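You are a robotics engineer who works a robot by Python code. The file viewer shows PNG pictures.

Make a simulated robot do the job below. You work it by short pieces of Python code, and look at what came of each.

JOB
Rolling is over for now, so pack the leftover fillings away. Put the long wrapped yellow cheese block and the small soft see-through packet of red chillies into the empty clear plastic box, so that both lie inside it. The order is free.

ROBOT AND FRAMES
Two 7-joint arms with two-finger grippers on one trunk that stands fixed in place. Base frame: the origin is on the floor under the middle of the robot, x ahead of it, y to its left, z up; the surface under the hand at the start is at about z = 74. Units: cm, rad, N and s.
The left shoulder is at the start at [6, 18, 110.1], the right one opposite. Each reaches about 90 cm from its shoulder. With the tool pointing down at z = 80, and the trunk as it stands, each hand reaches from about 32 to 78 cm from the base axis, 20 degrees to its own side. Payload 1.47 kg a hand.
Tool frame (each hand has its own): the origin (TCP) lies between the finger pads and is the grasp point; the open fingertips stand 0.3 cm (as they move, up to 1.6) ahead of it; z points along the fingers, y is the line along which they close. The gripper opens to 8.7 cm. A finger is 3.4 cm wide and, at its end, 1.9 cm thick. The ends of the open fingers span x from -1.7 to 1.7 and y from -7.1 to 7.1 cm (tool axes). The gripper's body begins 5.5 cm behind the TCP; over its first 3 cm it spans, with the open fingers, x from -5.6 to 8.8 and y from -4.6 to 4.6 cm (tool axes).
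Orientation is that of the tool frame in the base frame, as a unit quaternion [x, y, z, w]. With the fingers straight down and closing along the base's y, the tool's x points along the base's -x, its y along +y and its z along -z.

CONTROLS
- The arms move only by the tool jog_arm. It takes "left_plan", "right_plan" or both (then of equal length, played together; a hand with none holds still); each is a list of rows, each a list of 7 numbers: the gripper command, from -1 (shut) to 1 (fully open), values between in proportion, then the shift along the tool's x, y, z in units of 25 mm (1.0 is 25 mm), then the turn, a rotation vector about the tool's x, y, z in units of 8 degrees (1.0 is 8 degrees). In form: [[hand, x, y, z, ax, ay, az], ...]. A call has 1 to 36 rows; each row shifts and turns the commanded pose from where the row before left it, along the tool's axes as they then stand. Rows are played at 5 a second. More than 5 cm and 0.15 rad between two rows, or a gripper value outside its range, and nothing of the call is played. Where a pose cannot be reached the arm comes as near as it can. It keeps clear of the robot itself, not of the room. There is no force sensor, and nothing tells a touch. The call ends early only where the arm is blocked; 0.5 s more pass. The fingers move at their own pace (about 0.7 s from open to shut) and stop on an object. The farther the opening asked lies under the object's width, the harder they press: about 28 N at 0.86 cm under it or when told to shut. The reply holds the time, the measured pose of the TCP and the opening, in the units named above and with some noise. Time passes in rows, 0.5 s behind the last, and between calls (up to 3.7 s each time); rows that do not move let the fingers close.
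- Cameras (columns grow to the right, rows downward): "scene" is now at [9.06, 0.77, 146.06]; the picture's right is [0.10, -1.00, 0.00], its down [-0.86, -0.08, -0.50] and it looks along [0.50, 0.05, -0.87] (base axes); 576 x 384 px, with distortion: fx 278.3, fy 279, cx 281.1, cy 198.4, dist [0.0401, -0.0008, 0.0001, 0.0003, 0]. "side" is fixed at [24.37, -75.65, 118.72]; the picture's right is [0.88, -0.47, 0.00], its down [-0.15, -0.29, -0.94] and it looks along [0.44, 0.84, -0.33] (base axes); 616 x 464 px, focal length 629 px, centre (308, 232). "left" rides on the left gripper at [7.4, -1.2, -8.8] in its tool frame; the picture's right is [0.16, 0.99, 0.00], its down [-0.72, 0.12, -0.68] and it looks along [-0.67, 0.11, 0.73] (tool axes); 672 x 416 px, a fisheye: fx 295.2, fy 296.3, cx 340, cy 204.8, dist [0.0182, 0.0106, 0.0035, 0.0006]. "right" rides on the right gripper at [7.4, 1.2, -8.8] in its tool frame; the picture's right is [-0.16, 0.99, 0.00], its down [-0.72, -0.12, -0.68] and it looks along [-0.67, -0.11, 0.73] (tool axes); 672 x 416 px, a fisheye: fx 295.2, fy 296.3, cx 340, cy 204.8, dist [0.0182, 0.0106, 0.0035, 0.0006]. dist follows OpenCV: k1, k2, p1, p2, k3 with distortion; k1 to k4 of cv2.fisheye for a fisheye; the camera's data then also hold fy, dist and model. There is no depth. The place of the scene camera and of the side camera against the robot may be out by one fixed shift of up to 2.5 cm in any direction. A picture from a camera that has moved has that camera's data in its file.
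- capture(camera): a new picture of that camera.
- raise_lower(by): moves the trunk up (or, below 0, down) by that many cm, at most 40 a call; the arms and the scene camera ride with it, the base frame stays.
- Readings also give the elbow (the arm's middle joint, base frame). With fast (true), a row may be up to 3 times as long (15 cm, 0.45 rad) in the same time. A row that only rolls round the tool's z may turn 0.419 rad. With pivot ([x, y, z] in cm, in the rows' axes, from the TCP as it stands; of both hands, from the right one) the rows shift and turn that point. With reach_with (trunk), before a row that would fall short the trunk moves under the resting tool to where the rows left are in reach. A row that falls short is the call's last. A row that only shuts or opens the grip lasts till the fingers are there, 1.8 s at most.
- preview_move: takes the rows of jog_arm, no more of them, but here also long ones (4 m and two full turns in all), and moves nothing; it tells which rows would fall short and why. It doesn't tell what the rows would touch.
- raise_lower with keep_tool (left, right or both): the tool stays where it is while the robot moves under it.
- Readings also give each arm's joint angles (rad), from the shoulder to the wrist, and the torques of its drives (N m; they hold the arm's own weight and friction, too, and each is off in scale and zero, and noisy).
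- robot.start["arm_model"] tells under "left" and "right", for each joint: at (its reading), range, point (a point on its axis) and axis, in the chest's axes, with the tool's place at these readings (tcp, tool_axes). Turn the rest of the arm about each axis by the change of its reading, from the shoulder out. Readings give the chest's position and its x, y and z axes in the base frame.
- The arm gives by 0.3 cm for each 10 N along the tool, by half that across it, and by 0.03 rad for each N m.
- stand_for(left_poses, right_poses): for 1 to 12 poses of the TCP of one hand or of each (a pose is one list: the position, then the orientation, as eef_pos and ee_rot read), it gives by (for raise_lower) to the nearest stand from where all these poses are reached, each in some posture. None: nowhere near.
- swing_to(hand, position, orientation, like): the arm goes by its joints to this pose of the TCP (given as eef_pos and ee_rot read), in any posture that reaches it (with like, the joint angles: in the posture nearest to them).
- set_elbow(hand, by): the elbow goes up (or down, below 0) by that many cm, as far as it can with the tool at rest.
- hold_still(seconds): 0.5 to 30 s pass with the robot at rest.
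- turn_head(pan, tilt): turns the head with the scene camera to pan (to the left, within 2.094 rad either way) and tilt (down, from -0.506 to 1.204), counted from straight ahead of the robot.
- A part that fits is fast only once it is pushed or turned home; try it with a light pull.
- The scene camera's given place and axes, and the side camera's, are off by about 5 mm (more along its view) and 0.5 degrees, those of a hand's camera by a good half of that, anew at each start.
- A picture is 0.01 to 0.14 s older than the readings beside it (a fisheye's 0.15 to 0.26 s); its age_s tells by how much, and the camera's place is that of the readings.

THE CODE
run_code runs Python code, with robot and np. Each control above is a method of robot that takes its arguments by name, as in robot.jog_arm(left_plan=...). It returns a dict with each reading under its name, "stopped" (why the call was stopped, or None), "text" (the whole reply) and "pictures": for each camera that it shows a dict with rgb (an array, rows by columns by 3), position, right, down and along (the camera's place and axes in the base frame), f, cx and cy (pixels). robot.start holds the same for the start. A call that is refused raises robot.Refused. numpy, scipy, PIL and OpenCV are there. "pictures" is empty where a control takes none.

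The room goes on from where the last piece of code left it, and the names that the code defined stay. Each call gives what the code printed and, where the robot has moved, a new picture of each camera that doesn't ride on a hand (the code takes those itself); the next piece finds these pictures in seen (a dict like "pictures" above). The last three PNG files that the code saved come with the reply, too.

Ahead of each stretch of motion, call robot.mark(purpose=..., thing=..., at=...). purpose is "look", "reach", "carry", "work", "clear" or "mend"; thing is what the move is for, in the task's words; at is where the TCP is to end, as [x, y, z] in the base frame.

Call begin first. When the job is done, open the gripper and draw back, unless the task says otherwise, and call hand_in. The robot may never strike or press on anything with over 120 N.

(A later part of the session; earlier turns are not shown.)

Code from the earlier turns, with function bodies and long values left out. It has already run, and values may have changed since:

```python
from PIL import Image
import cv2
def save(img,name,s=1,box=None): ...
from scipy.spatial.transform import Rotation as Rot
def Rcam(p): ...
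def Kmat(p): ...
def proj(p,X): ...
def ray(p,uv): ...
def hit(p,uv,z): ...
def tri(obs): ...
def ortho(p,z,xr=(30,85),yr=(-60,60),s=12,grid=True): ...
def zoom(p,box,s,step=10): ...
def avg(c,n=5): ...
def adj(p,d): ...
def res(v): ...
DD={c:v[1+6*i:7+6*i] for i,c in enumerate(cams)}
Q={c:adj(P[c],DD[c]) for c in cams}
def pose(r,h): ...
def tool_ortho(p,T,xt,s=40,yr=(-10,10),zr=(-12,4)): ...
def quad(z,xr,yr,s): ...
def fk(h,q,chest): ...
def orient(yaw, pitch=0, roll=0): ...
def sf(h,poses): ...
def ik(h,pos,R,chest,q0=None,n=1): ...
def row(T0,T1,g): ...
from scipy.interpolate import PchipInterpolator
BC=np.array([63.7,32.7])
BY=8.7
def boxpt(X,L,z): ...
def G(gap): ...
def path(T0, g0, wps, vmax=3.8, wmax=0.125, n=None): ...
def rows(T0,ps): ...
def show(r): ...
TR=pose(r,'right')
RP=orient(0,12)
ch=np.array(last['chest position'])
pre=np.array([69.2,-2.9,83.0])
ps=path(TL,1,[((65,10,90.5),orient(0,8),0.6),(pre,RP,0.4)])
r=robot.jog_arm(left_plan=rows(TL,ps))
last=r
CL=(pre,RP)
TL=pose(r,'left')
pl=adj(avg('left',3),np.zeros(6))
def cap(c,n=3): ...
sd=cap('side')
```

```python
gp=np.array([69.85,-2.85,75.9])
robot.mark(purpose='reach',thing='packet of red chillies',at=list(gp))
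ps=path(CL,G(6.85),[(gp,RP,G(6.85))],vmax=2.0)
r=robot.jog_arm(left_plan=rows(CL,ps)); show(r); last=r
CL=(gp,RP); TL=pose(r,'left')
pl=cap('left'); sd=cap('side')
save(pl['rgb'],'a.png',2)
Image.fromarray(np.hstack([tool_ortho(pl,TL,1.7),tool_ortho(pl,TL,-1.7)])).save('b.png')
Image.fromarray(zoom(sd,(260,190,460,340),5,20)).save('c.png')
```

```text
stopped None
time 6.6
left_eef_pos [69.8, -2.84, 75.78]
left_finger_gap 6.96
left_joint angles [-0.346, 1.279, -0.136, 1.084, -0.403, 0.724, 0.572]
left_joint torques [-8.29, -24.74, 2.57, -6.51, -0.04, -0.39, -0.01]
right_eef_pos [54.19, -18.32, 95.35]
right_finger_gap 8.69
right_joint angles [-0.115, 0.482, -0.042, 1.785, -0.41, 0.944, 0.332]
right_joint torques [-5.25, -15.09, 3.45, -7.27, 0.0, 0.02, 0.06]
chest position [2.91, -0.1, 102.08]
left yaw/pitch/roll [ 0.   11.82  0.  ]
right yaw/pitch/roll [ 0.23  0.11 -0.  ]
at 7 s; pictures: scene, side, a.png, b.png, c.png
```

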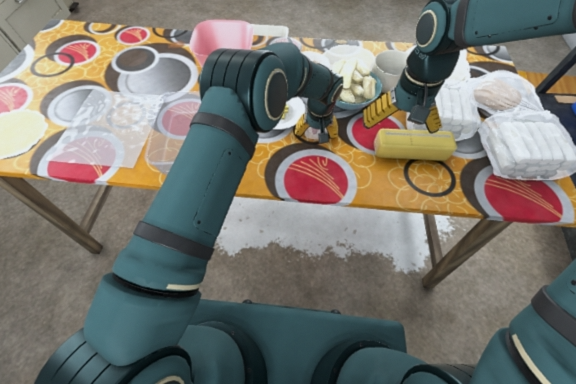

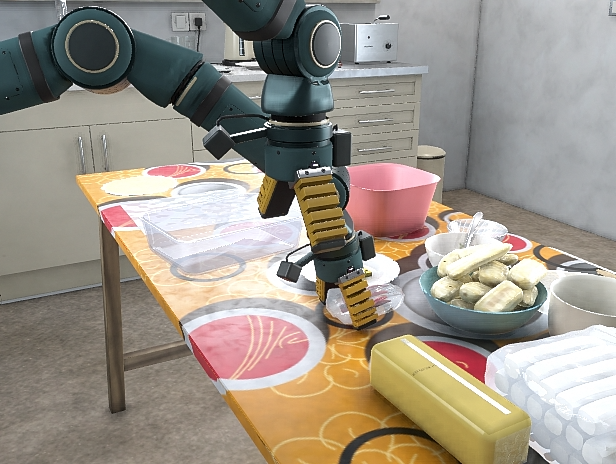

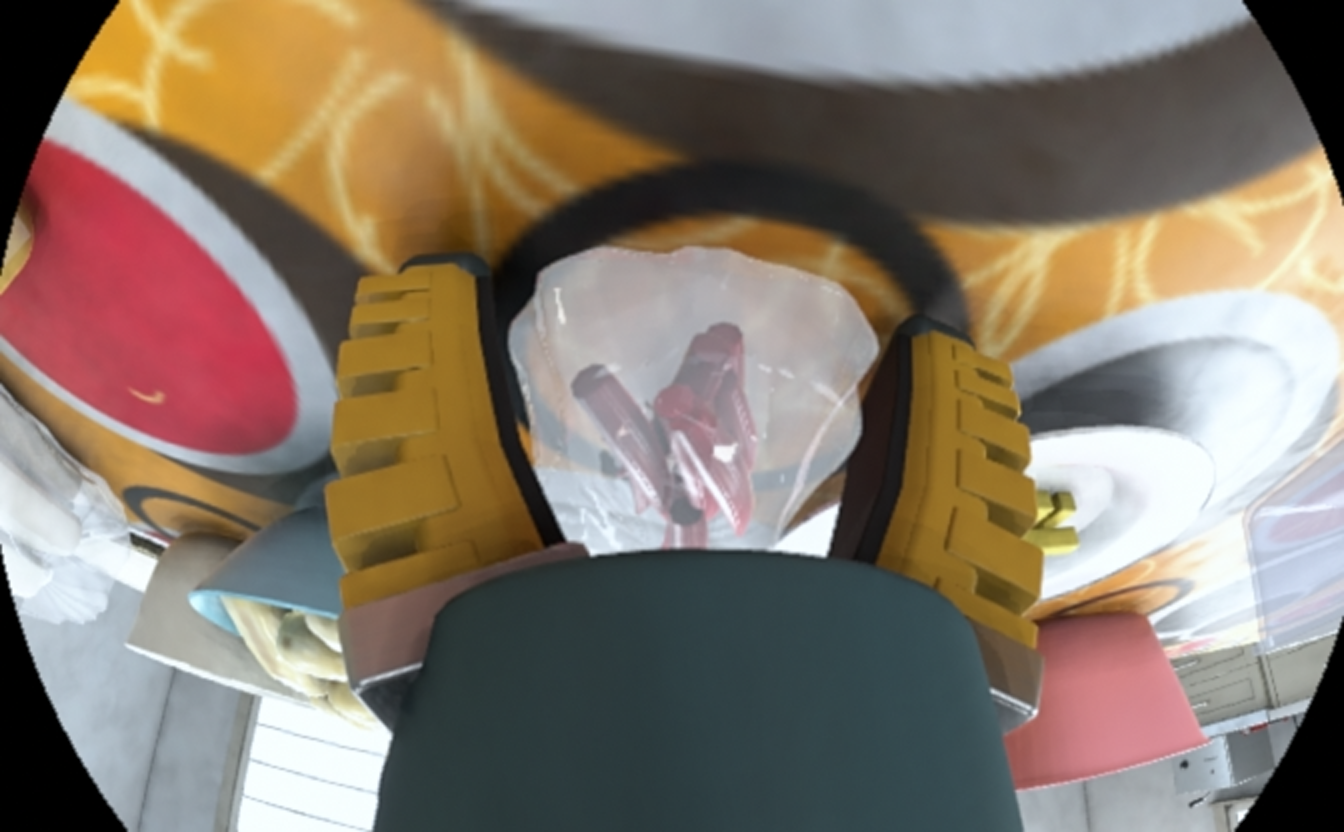

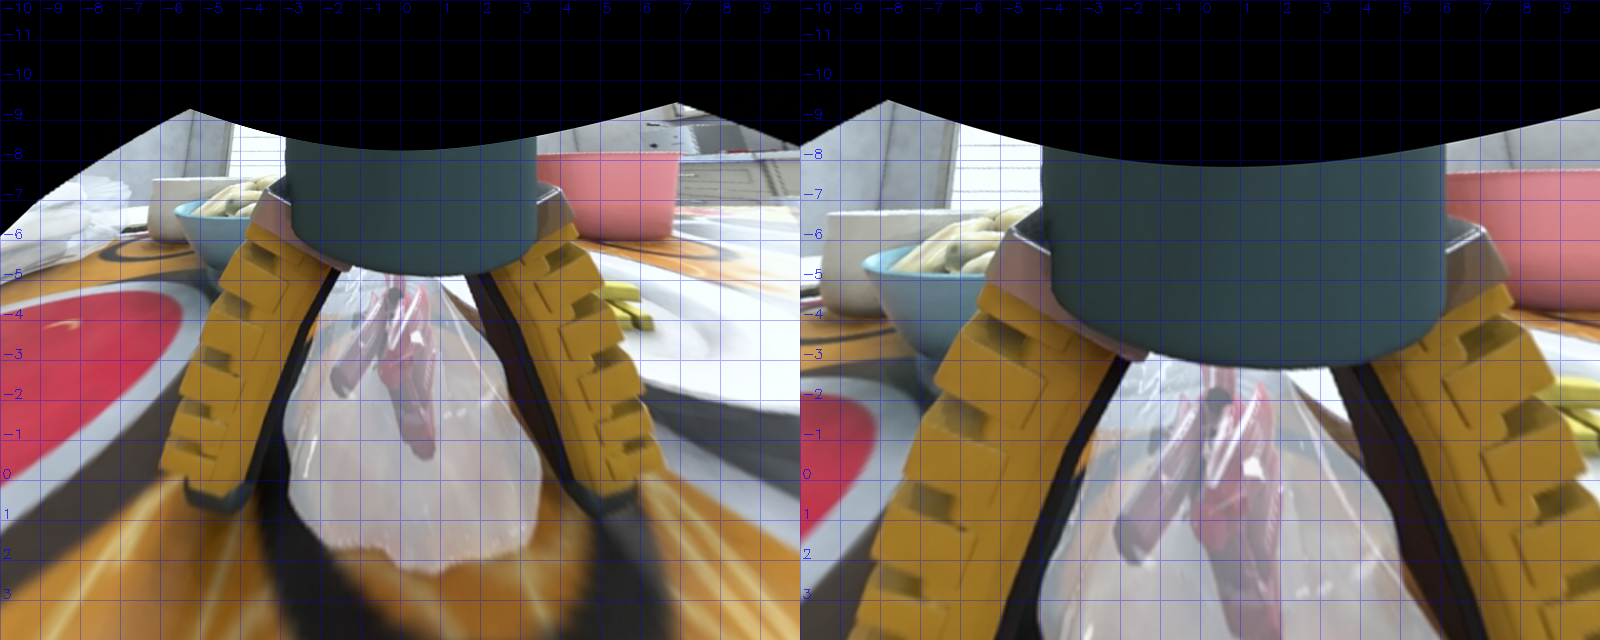

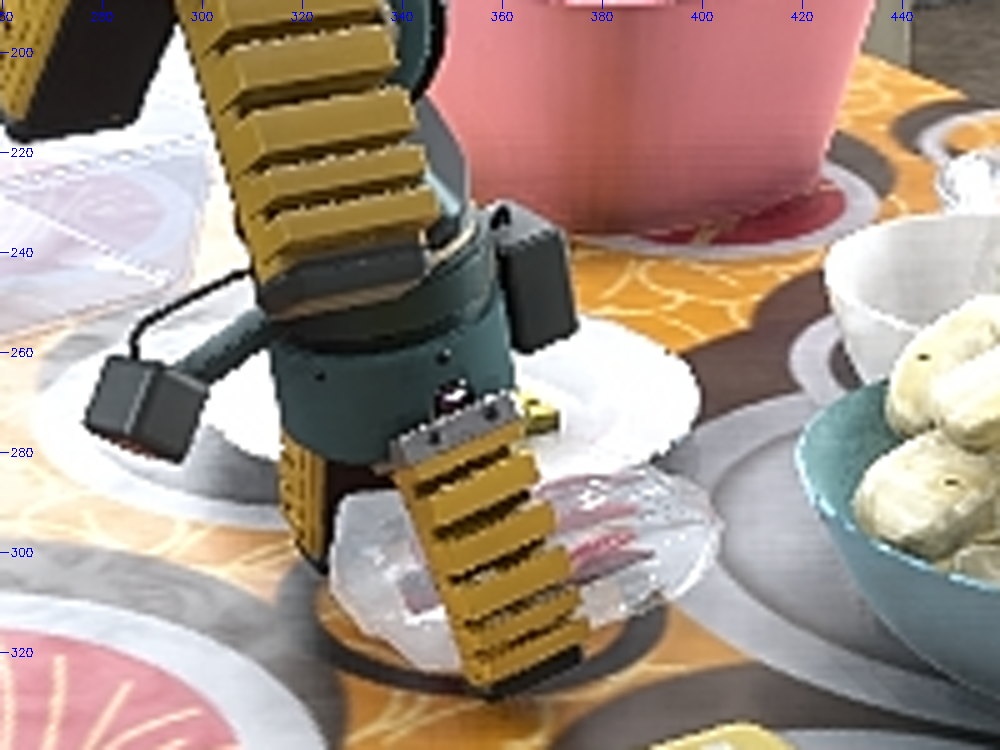

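```python
gL=G(4.6)
r=robot.jog_arm(left_plan=[[gL,0,0,0,0,0,0]]); show(r); last=r
TL=pose(r,'left')
pl=cap('left'); sd=cap('side')
save(pl['rgb'],'a.png',2)
Image.fromarray(tool_ortho(pl,TL,1.7)).save('b.png')
Image.fromarray(zoom(sd,(260,190,460,340),5,20)).save('c.png')
```

```text
stopped None
time 7.3
left_eef_pos [69.81, -2.85, 75.82]
left_finger_gap 4.91
left_joint angles [-0.346, 1.279, -0.136, 1.084, -0.403, 0.723, 0.572]
left_joint torques [-8.09, -24.38, 2.0, -7.3, -0.13, -0.25, -0.02]
right_eef_pos [54.19, -18.33, 95.35]
right_finger_gap 8.69
right_joint angles [-0.115, 0.482, -0.042, 1.787, -0.41, 0.944, 0.332]
right_joint torques [-5.55, -15.74, 3.23, -7.75, 0.01, 0.01, 0.01]
chest position [2.91, -0.1, 102.08]
left yaw/pitch/roll [ 0.   11.82  0.  ]
right yaw/pitch/roll [ 0.23  0.11 -0.  ]
at 7 s; pictures: scene, side, a.png, b.png, c.png
```

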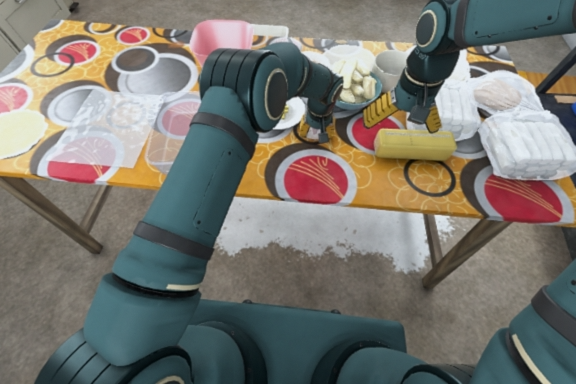

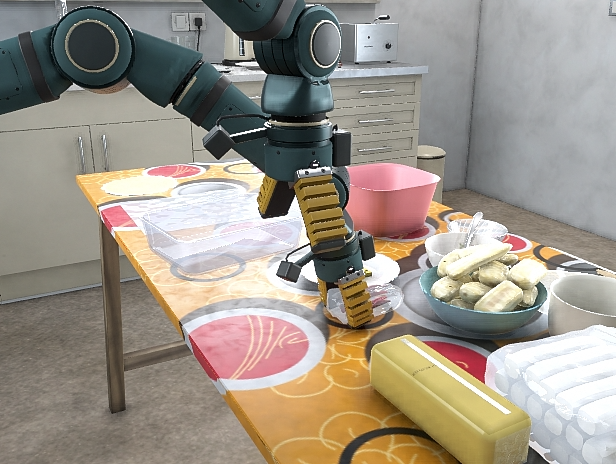

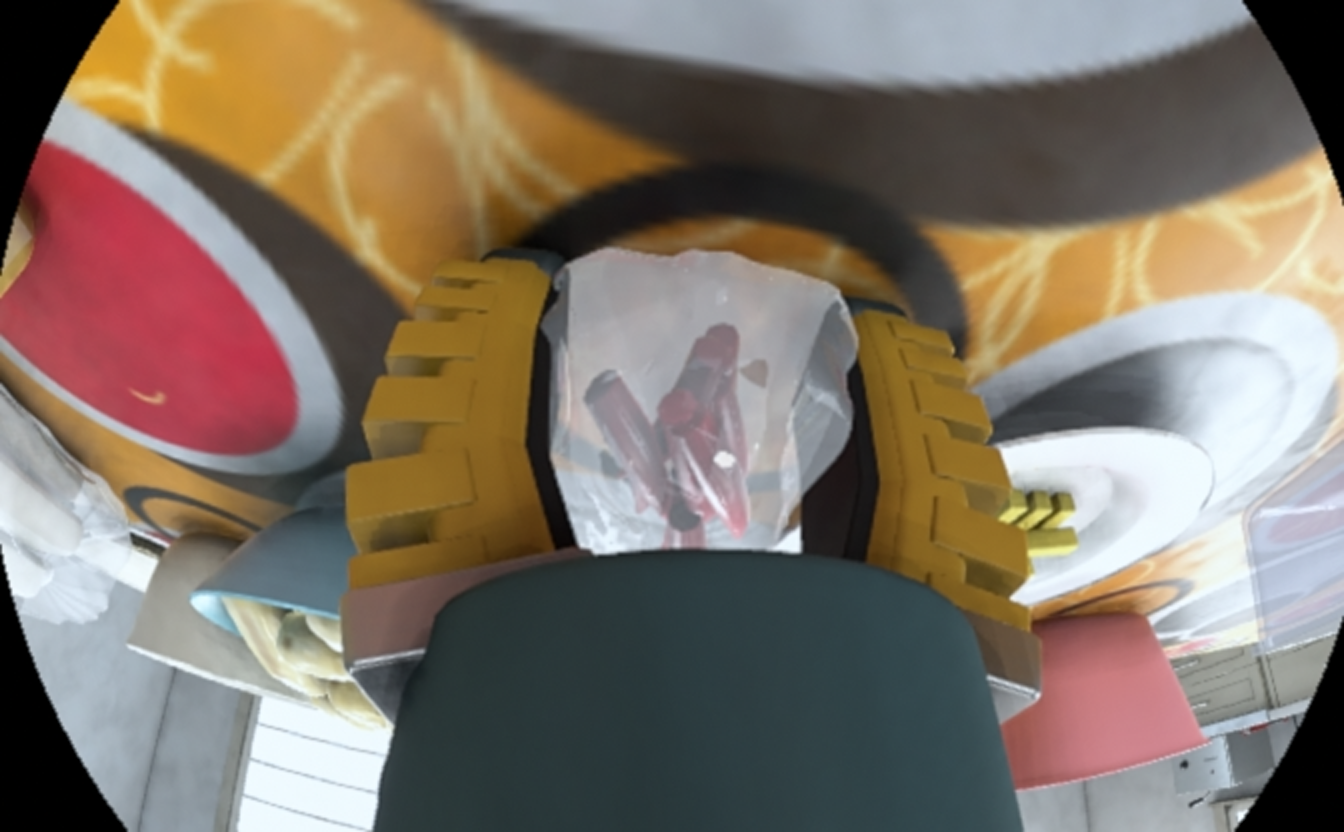

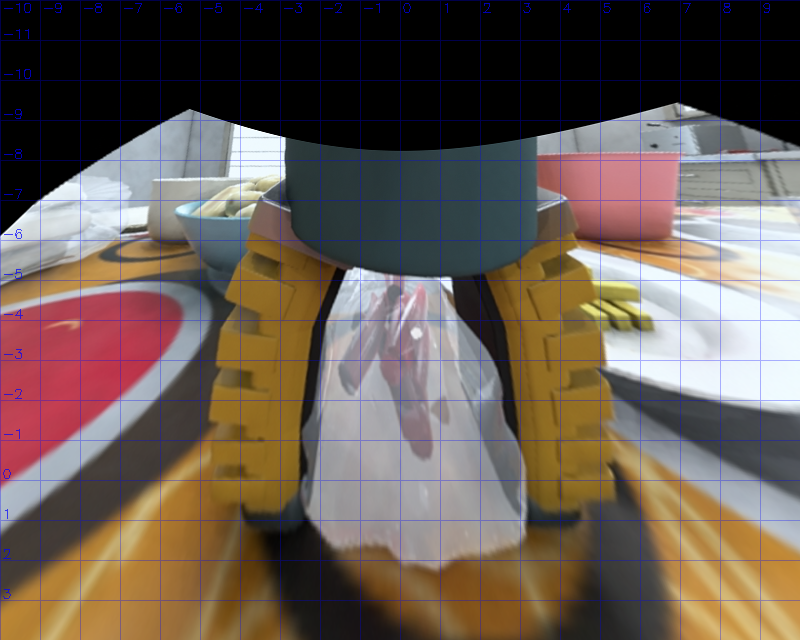

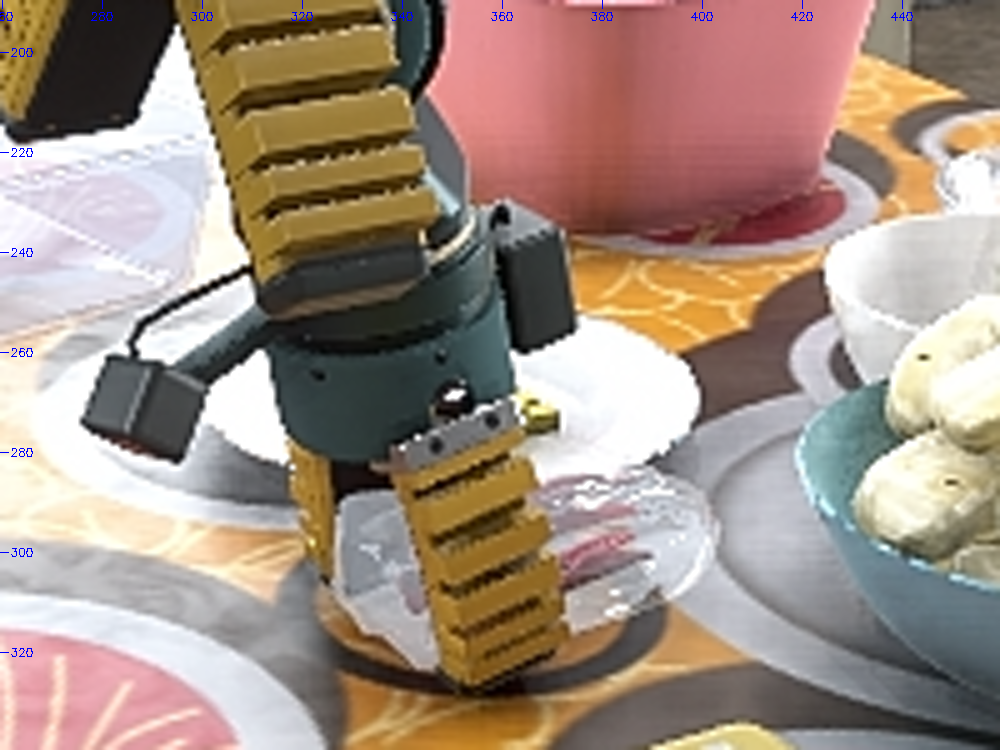

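```python
gL=G(3.5)
r=robot.jog_arm(left_plan=[[gL,0,0,0,0,0,0]]); print(r['left_finger_gap'])
robot.mark(purpose='carry',thing='packet of red chillies',at=list(boxpt(-7,3.3,76.3)))
up=np.array([67.0,-1.5,85.0])
ps=path(CL,gL,[((69.3,-2.85,79.5),RP,gL),(up,orient(2,12),gL)],vmax=2.2)
r=robot.jog_arm(left_plan=rows(CL,ps)); show(r); last=r
CL=(up,orient(2,12)); TL=pose(r,'left')
pl=cap('left'); sd=cap('side')
save(pl['rgb'],'a.png',2)
Image.fromarray(tool_ortho(pl,TL,1.7)).save('b.png')
Image.fromarray(zoom(sd,(260,190,460,340),5,20)).save('c.png')
```

```text
3.92
stopped None
time 10.4
left_eef_pos [66.93, -1.59, 84.88]
left_finger_gap 3.84
left_joint angles [-0.414, 1.038, -0.157, 1.306, -0.394, 0.75, 0.618]
left_joint torques [-7.35, -24.03, 2.66, -7.23, -0.04, -0.26, -0.03]
right_eef_pos [54.19, -18.32, 95.35]
right_finger_gap 8.69
right_joint angles [-0.115, 0.482, -0.042, 1.785, -0.41, 0.944, 0.332]
right_joint torques [-5.84, -15.57, 3.16, -7.36, -0.06, -0.01, 0.12]
chest position [2.91, -0.1, 102.07]
left yaw/pitch/roll [ 1.74 12.06 -0.07]
right yaw/pitch/roll [ 0.23  0.11 -0.  ]
at 10 s; pictures: scene, side, a.png, b.png, c.png
```

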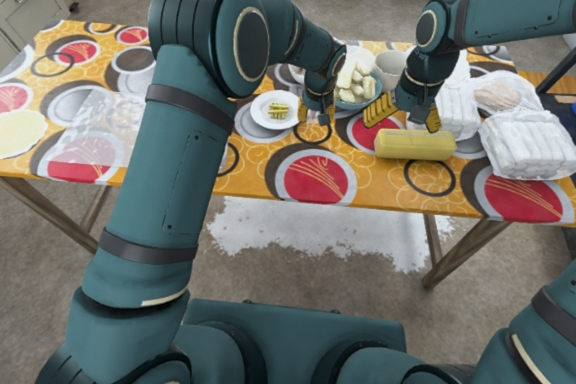

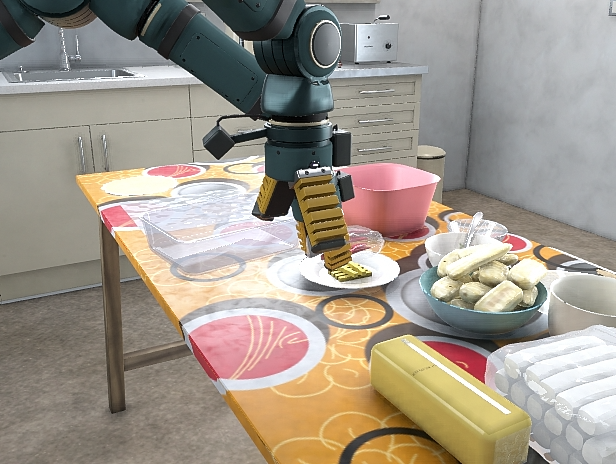

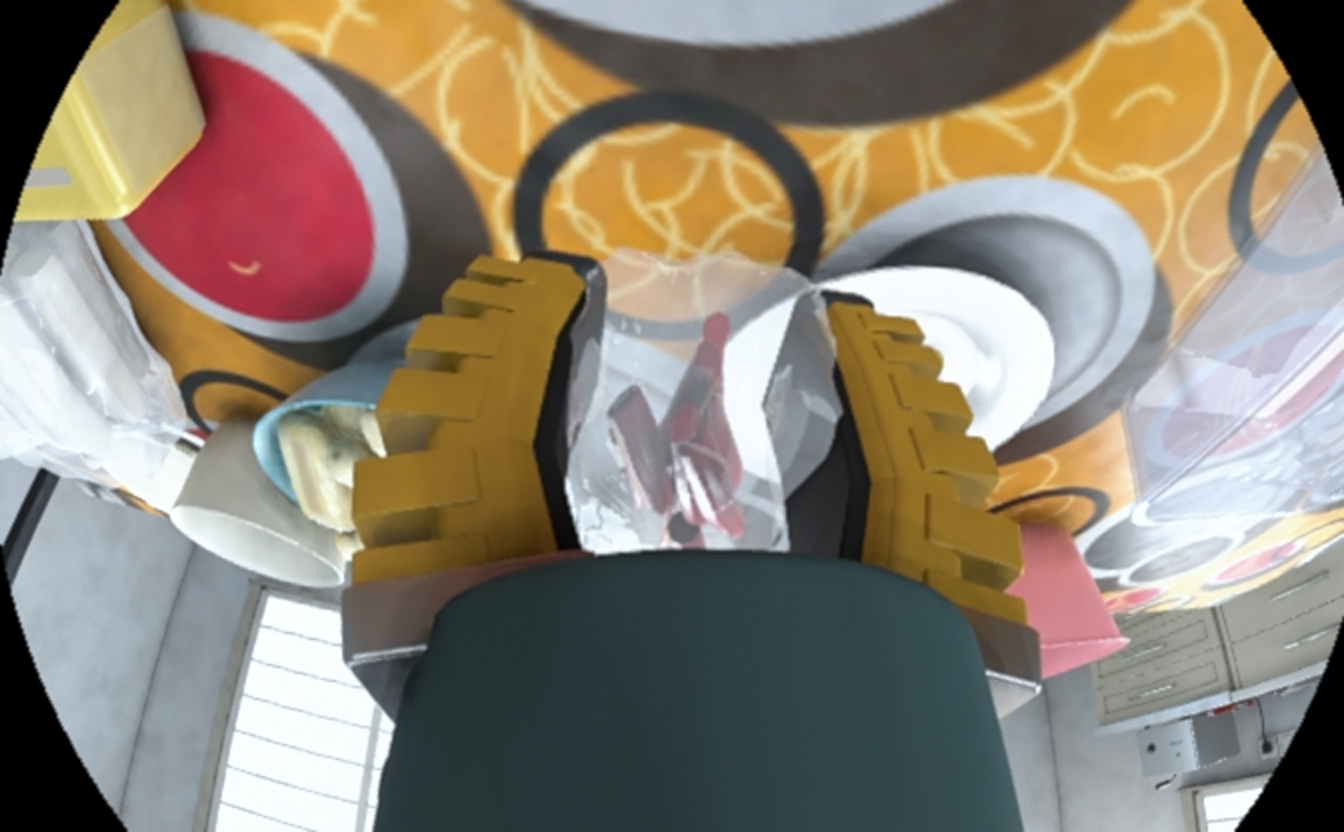

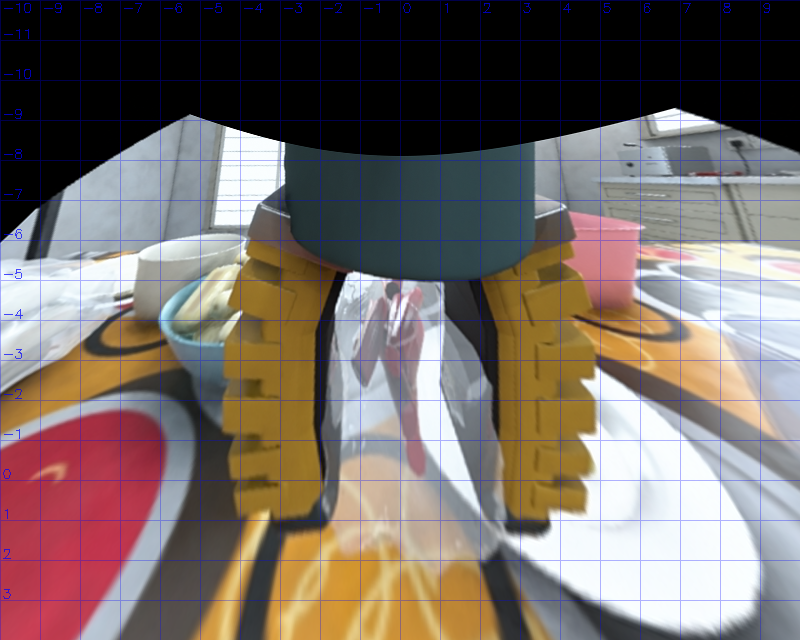

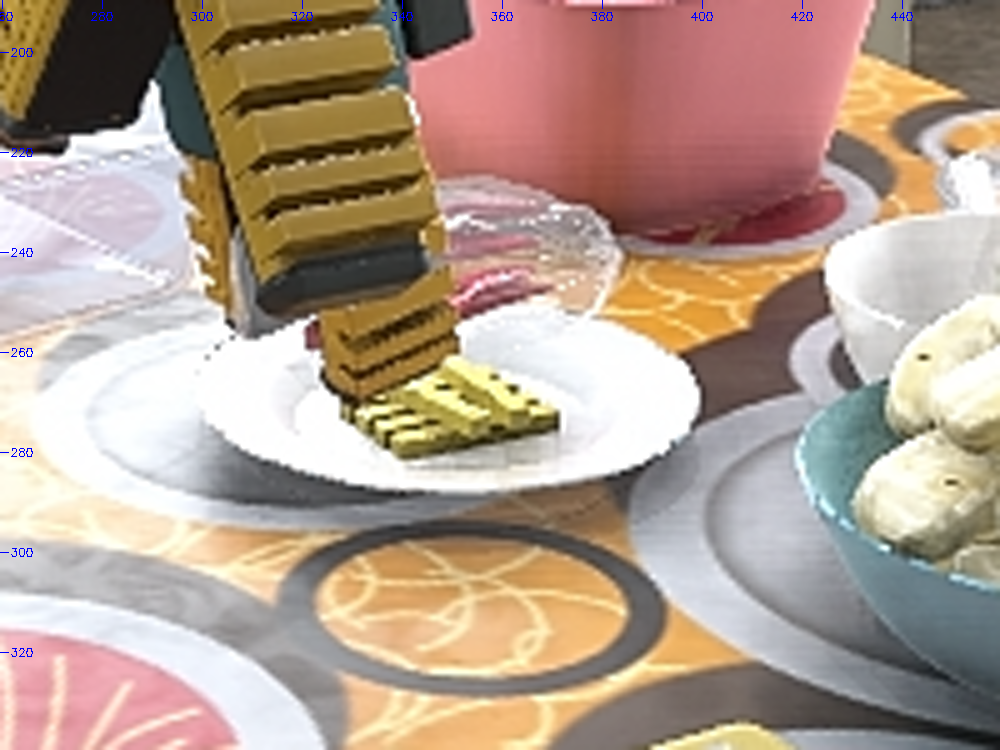

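```python
RB=orient(BY+13,11)
tgt=boxpt(-6.8,2.65,76.3)
robot.mark(purpose='carry',thing='packet of red chillies',at=list(tgt))
ov=boxpt(-6.8,2.65,85.0)
ps=path(CL,gL,[((61.5,14,87.5),orient(11,12),gL),(boxpt(-6.6,-1.5,87.2),orient(BY+11,11),gL),(ov,RB,gL)],vmax=3.6)
print(len(ps),robot.preview_move(left_plan=rows(CL,ps+[(tgt,RB,gL)]))['text'])
r=robot.jog_arm(left_plan=rows(CL,ps)); show(r); last=r
CL=(ov,RB); TL=pose(r,'left')
pl=cap('left'); sd=cap('side')
def bortho(p,z,s=24,Xr=(-16,16),Lr=(-13,13)):
    Xs=np.arange(Xr[1],Xr[0],-1/s); Ls=np.arange(Lr[1],Lr[0],-1/s); L,X=np.meshgrid(Ls,Xs); a=np.radians(BY)
    W=np.stack([BC[0]+X*np.cos(a)-L*np.sin(a),BC[1]+X*np.sin(a)+L*np.cos(a),np.full_like(X,z)],-1)
    uv=proj(p,W).astype(np.float32); im=cv2.remap(np.ascontiguousarray(p['rgb']),uv[...,0],uv[...,1],cv2.INTER_CUBIC); o=im.copy()
    for x in range(Xr[0],Xr[1]):
        if x%2==0: k=int((Xr[1]-x)*s); cv2.line(o,(0,k),(im.shape[1],k),(0,0,255),1); cv2.putText(im,str(x),(0,k-2),0,.45,(0,0,200),1)
    for l in range(Lr[0],Lr[1]):
        if l%2==0: k=int((Lr[1]-l)*s); cv2.line(o,(k,0),(k,im.shape[0]),(0,0,255),1); cv2.putText(im,str(l),(k+2,12),0,.45,(0,0,200),1)
    return cv2.addWeighted(im,.75,o,.25,0)
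save(pl['rgb'],'a.png',2)
Image.fromarray(np.hstack([bortho(pl,81),bortho(pl,74.1)])).save('b.png')
Image.fromarray(np.hstack([bortho(Q['left'],81),bortho(Q['left'],74.1)])).save('c.png')
```

```text
14 every row is in reach
stopped None
time 13.4
left_eef_pos [56.53, 34.31, 84.87]
left_finger_gap 3.84
left_joint angles [0.059, 0.597, -0.29, 1.801, -0.394, 0.497, 0.393]
left_joint torques [-6.44, -18.61, 2.3, -6.4, -0.06, -0.3, -0.04]
right_eef_pos [54.2, -18.33, 95.35]
right_finger_gap 8.69
right_joint angles [-0.115, 0.482, -0.042, 1.785, -0.41, 0.944, 0.332]
right_joint torques [-5.58, -15.78, 3.34, -7.31, -0.03, 0.04, 0.08]
chest position [2.92, -0.11, 102.06]
left yaw/pitch/roll [21.65 11.09 -0.02]
right yaw/pitch/roll [ 0.23  0.11 -0.  ]
at 13 s; pictures: scene, side, a.png, b.png, c.png
```

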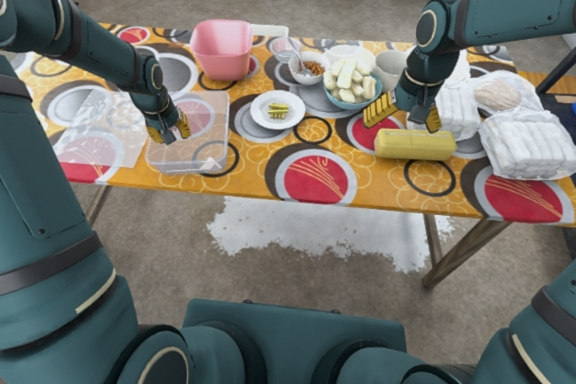

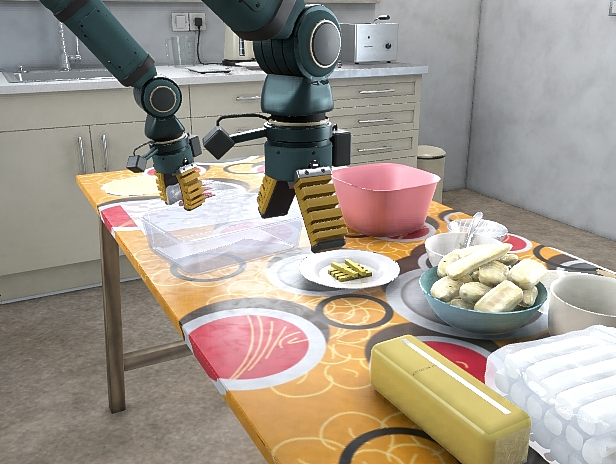

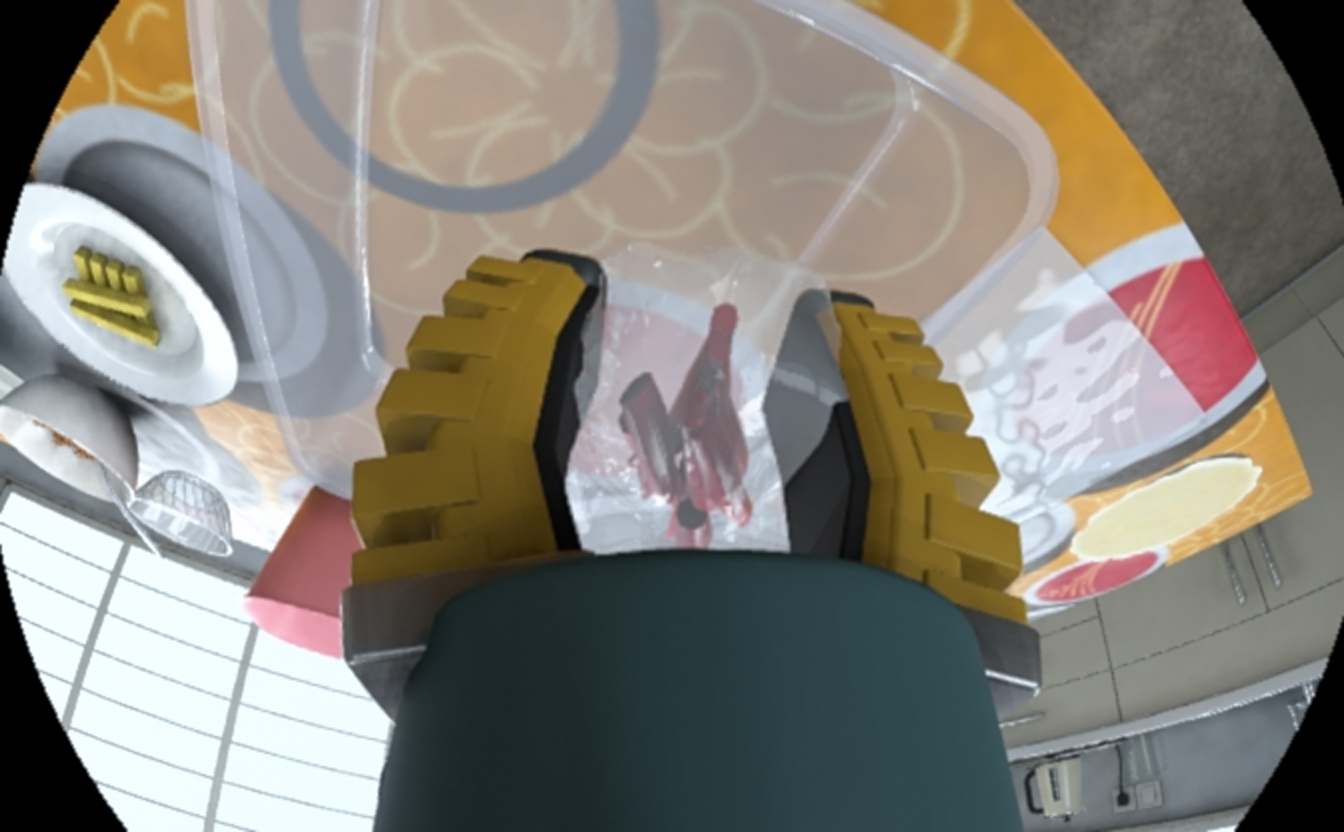

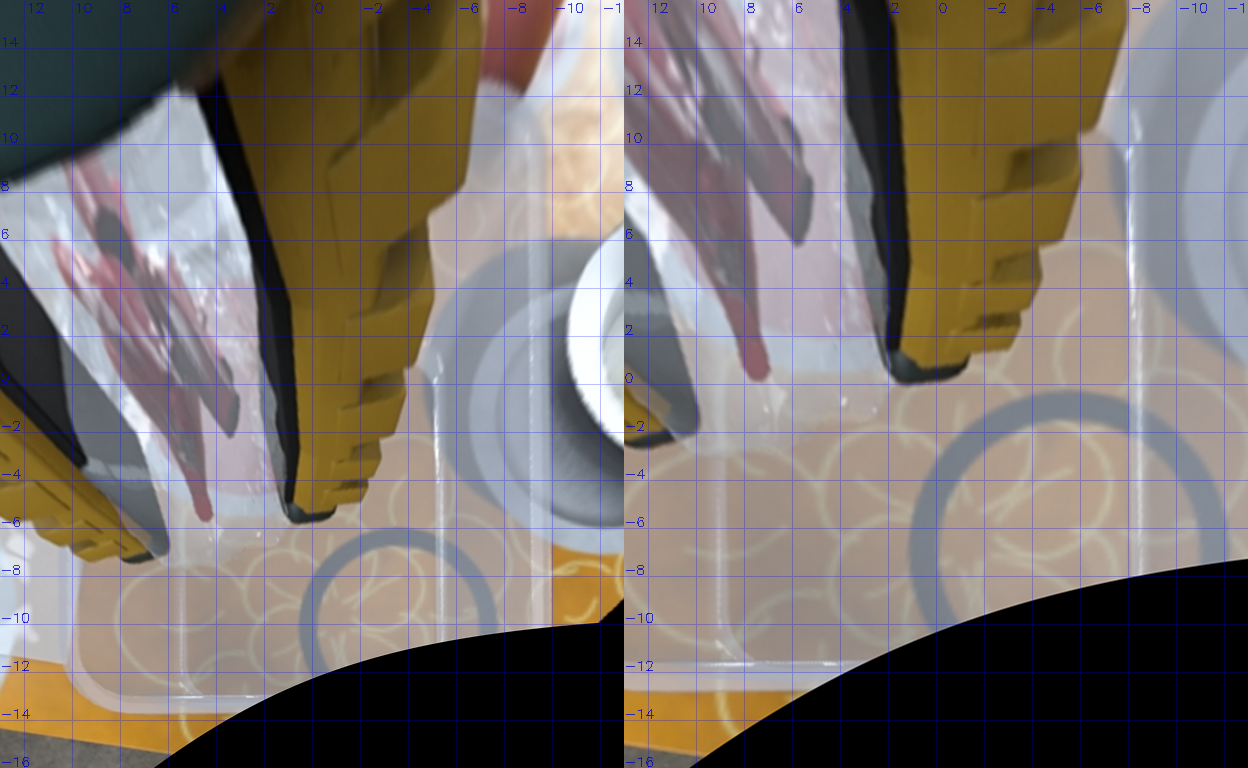

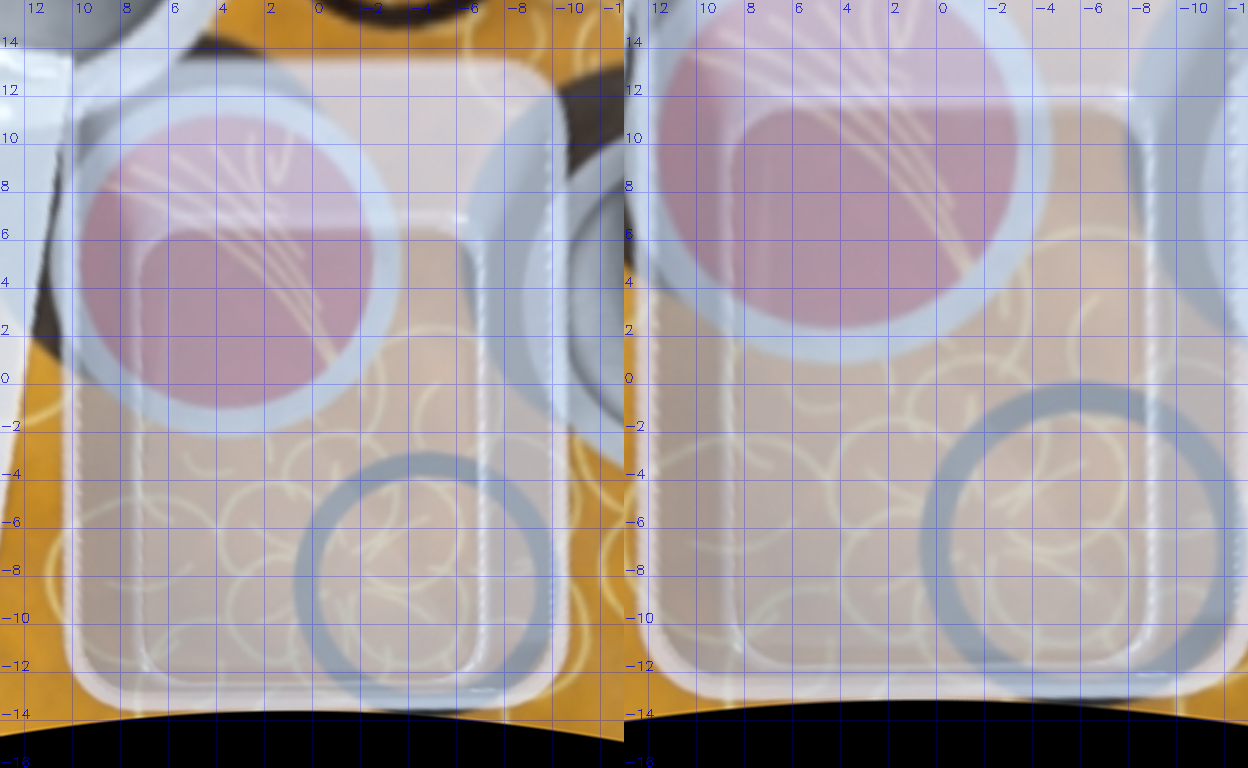

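```python
tgt=boxpt(-6.8,2.95,76.35)
robot.mark(purpose='carry',thing='packet of red chillies',at=list(tgt))
ps=path(CL,gL,[(tgt,RB,gL)],vmax=2.0)
r=robot.jog_arm(left_plan=rows(CL,ps)); print(r['stopped'],r['left_eef_pos'],r['left_finger_gap'])
CL=(tgt,RB)
pl0=cap('left',1)
if r['stopped'] is None and np.linalg.norm(np.array(r['left_eef_pos'])-tgt)<0.5:
    robot.mark(purpose='clear',thing='packet of red chillies',at=list(tgt))
    gL=G(6.1)
    r=robot.jog_arm(left_plan=[[gL,0,0,0,0,0,0]])
show(r); last=r; TL=pose(r,'left')
pl=cap('left'); sd=cap('side')
save(np.vstack([pl0['rgb'],pl['rgb']]),'a.png',1.6)
Image.fromarray(zoom(sd,(110,150,330,300),5,20)).save('c.png')
```

```text
None [56.41, 34.44, 76.46] 3.84
stopped None
time 16.1
left_eef_pos [56.54, 34.55, 76.15]
left_finger_gap 6.2
left_joint angles [0.11, 0.777, -0.311, 1.784, -0.401, 0.319, 0.407]
left_joint torques [-6.31, -19.83, 1.7, -4.97, 0.03, -0.16, -0.05]
right_eef_pos [54.18, -18.33, 95.36]
right_finger_gap 8.69
right_joint angles [-0.115, 0.482, -0.042, 1.785, -0.41, 0.944, 0.332]
right_joint torques [-5.54, -16.21, 3.74, -7.45, 0.06, -0.05, 0.12]
chest position [2.9, -0.1, 102.06]
left yaw/pitch/roll [21.78 11.35  0.04]
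right yaw/pitch/roll [ 0.23  0.11 -0.  ]
at 16 s; pictures: scene, side, a.png, c.png
```

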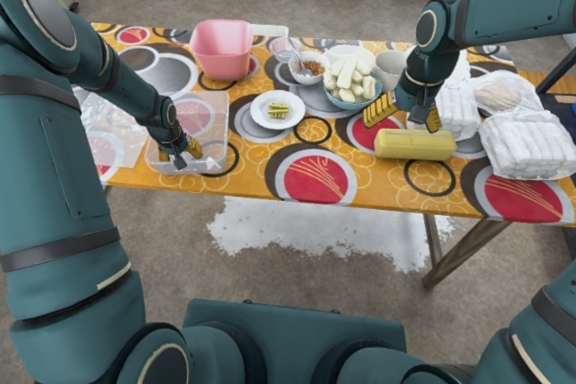

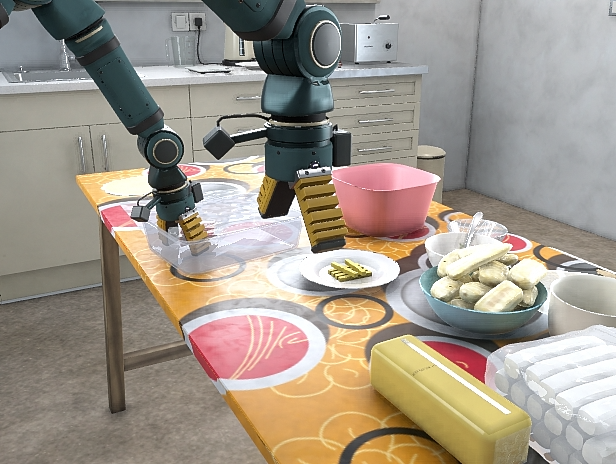

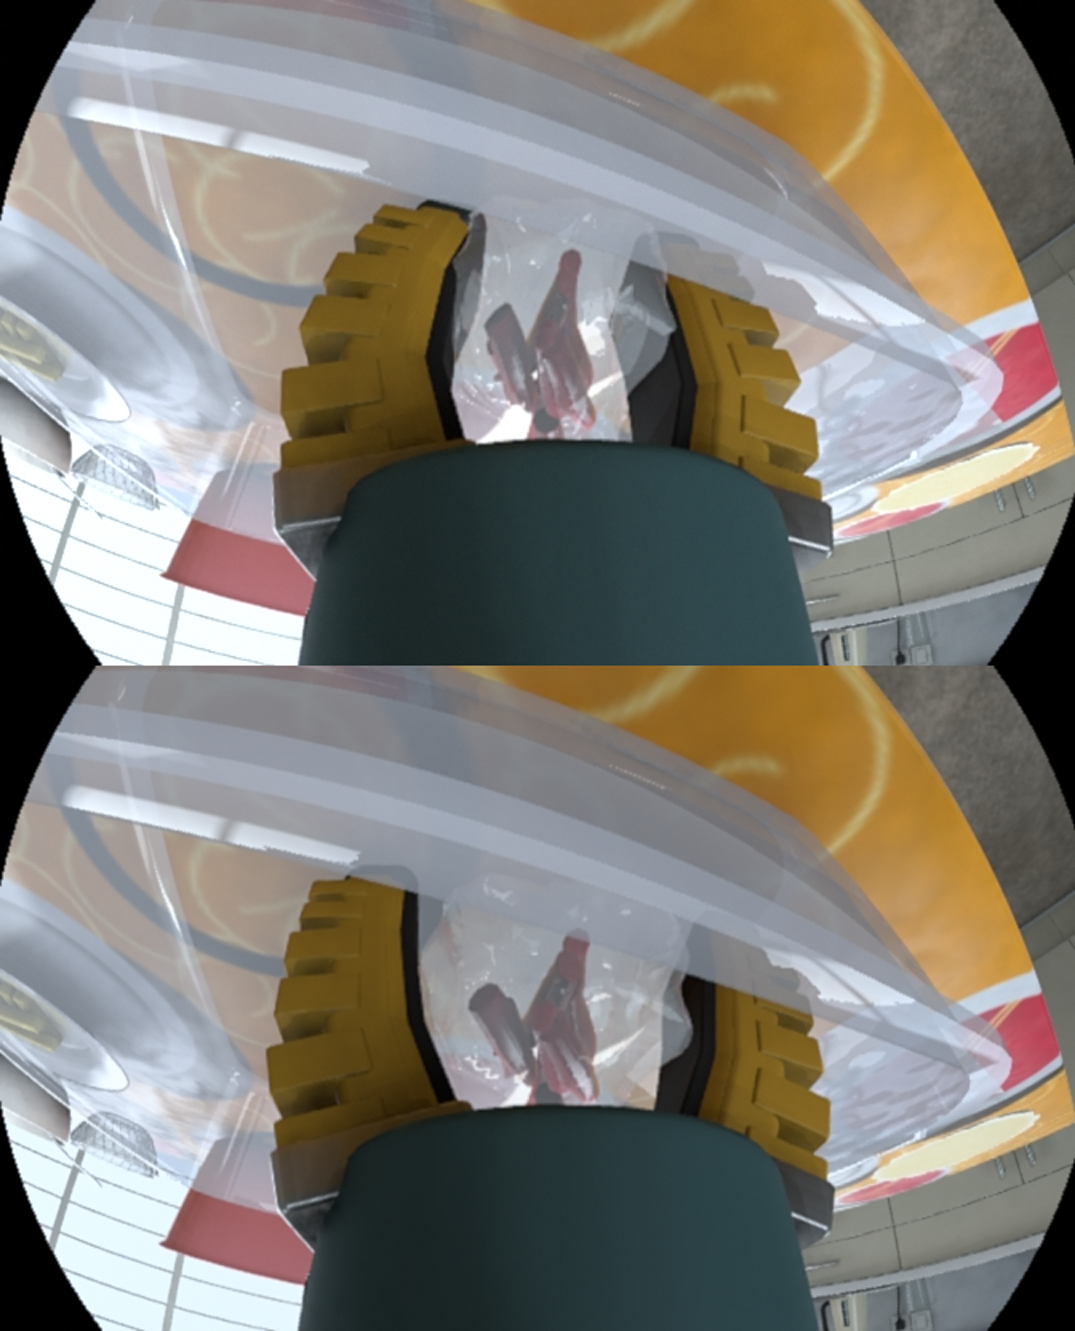

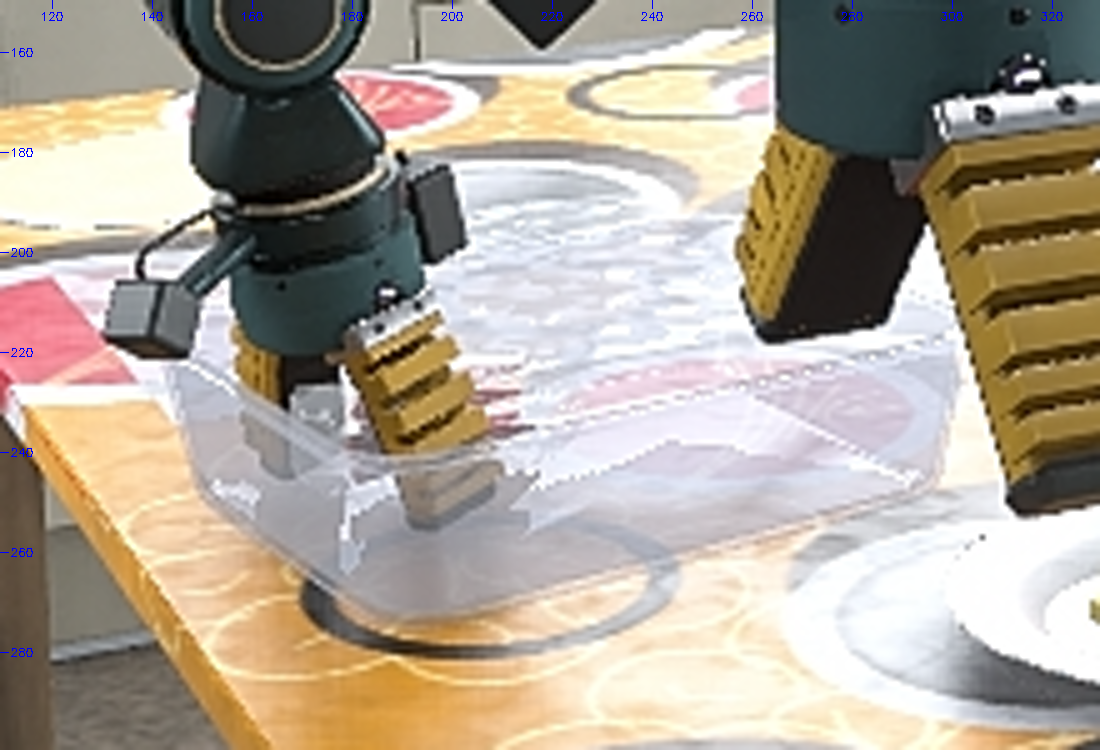

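```python
park=np.array([49.,51.,94.]); RK=orient(8,8)
robot.mark(purpose='clear',thing='packet of red chillies',at=list(park))
p1=boxpt(-6.8,2.8,80); p2=boxpt(-7.0,2.9,85.5)
ps1=path(CL,G(6.45),[(p1,RB,G(6.5)),(p2,RB,G(6.6))],vmax=2.2)
r=robot.jog_arm(left_plan=rows(CL,ps1)); show(r); last=r
CL=(p2,RB); gL=G(6.6); TL=pose(r,'left')
pl=cap('left'); sd=cap('side')
save(pl['rgb'],'a.png',2)
Image.fromarray(np.hstack([bortho(pl,76),bortho(pl,74.1)])).save('b.png')
```

```text
stopped None
time 18.5
left_eef_pos [56.31, 34.44, 85.42]
left_finger_gap 6.69
left_joint angles [0.051, 0.583, -0.3, 1.808, -0.386, 0.503, 0.38]
left_joint torques [-5.62, -17.4, 2.08, -6.47, 0.05, -0.29, 0.03]
right_eef_pos [54.2, -18.32, 95.34]
right_finger_gap 8.69
right_joint angles [-0.115, 0.482, -0.042, 1.785, -0.41, 0.944, 0.332]
right_joint torques [-5.34, -15.33, 3.35, -7.44, 0.09, 0.04, 0.11]
chest position [2.92, -0.1, 102.06]
left yaw/pitch/roll [21.65 11.09 -0.02]
right yaw/pitch/roll [ 0.23  0.11 -0.  ]
at 18 s; pictures: scene, side, a.png, b.png
```

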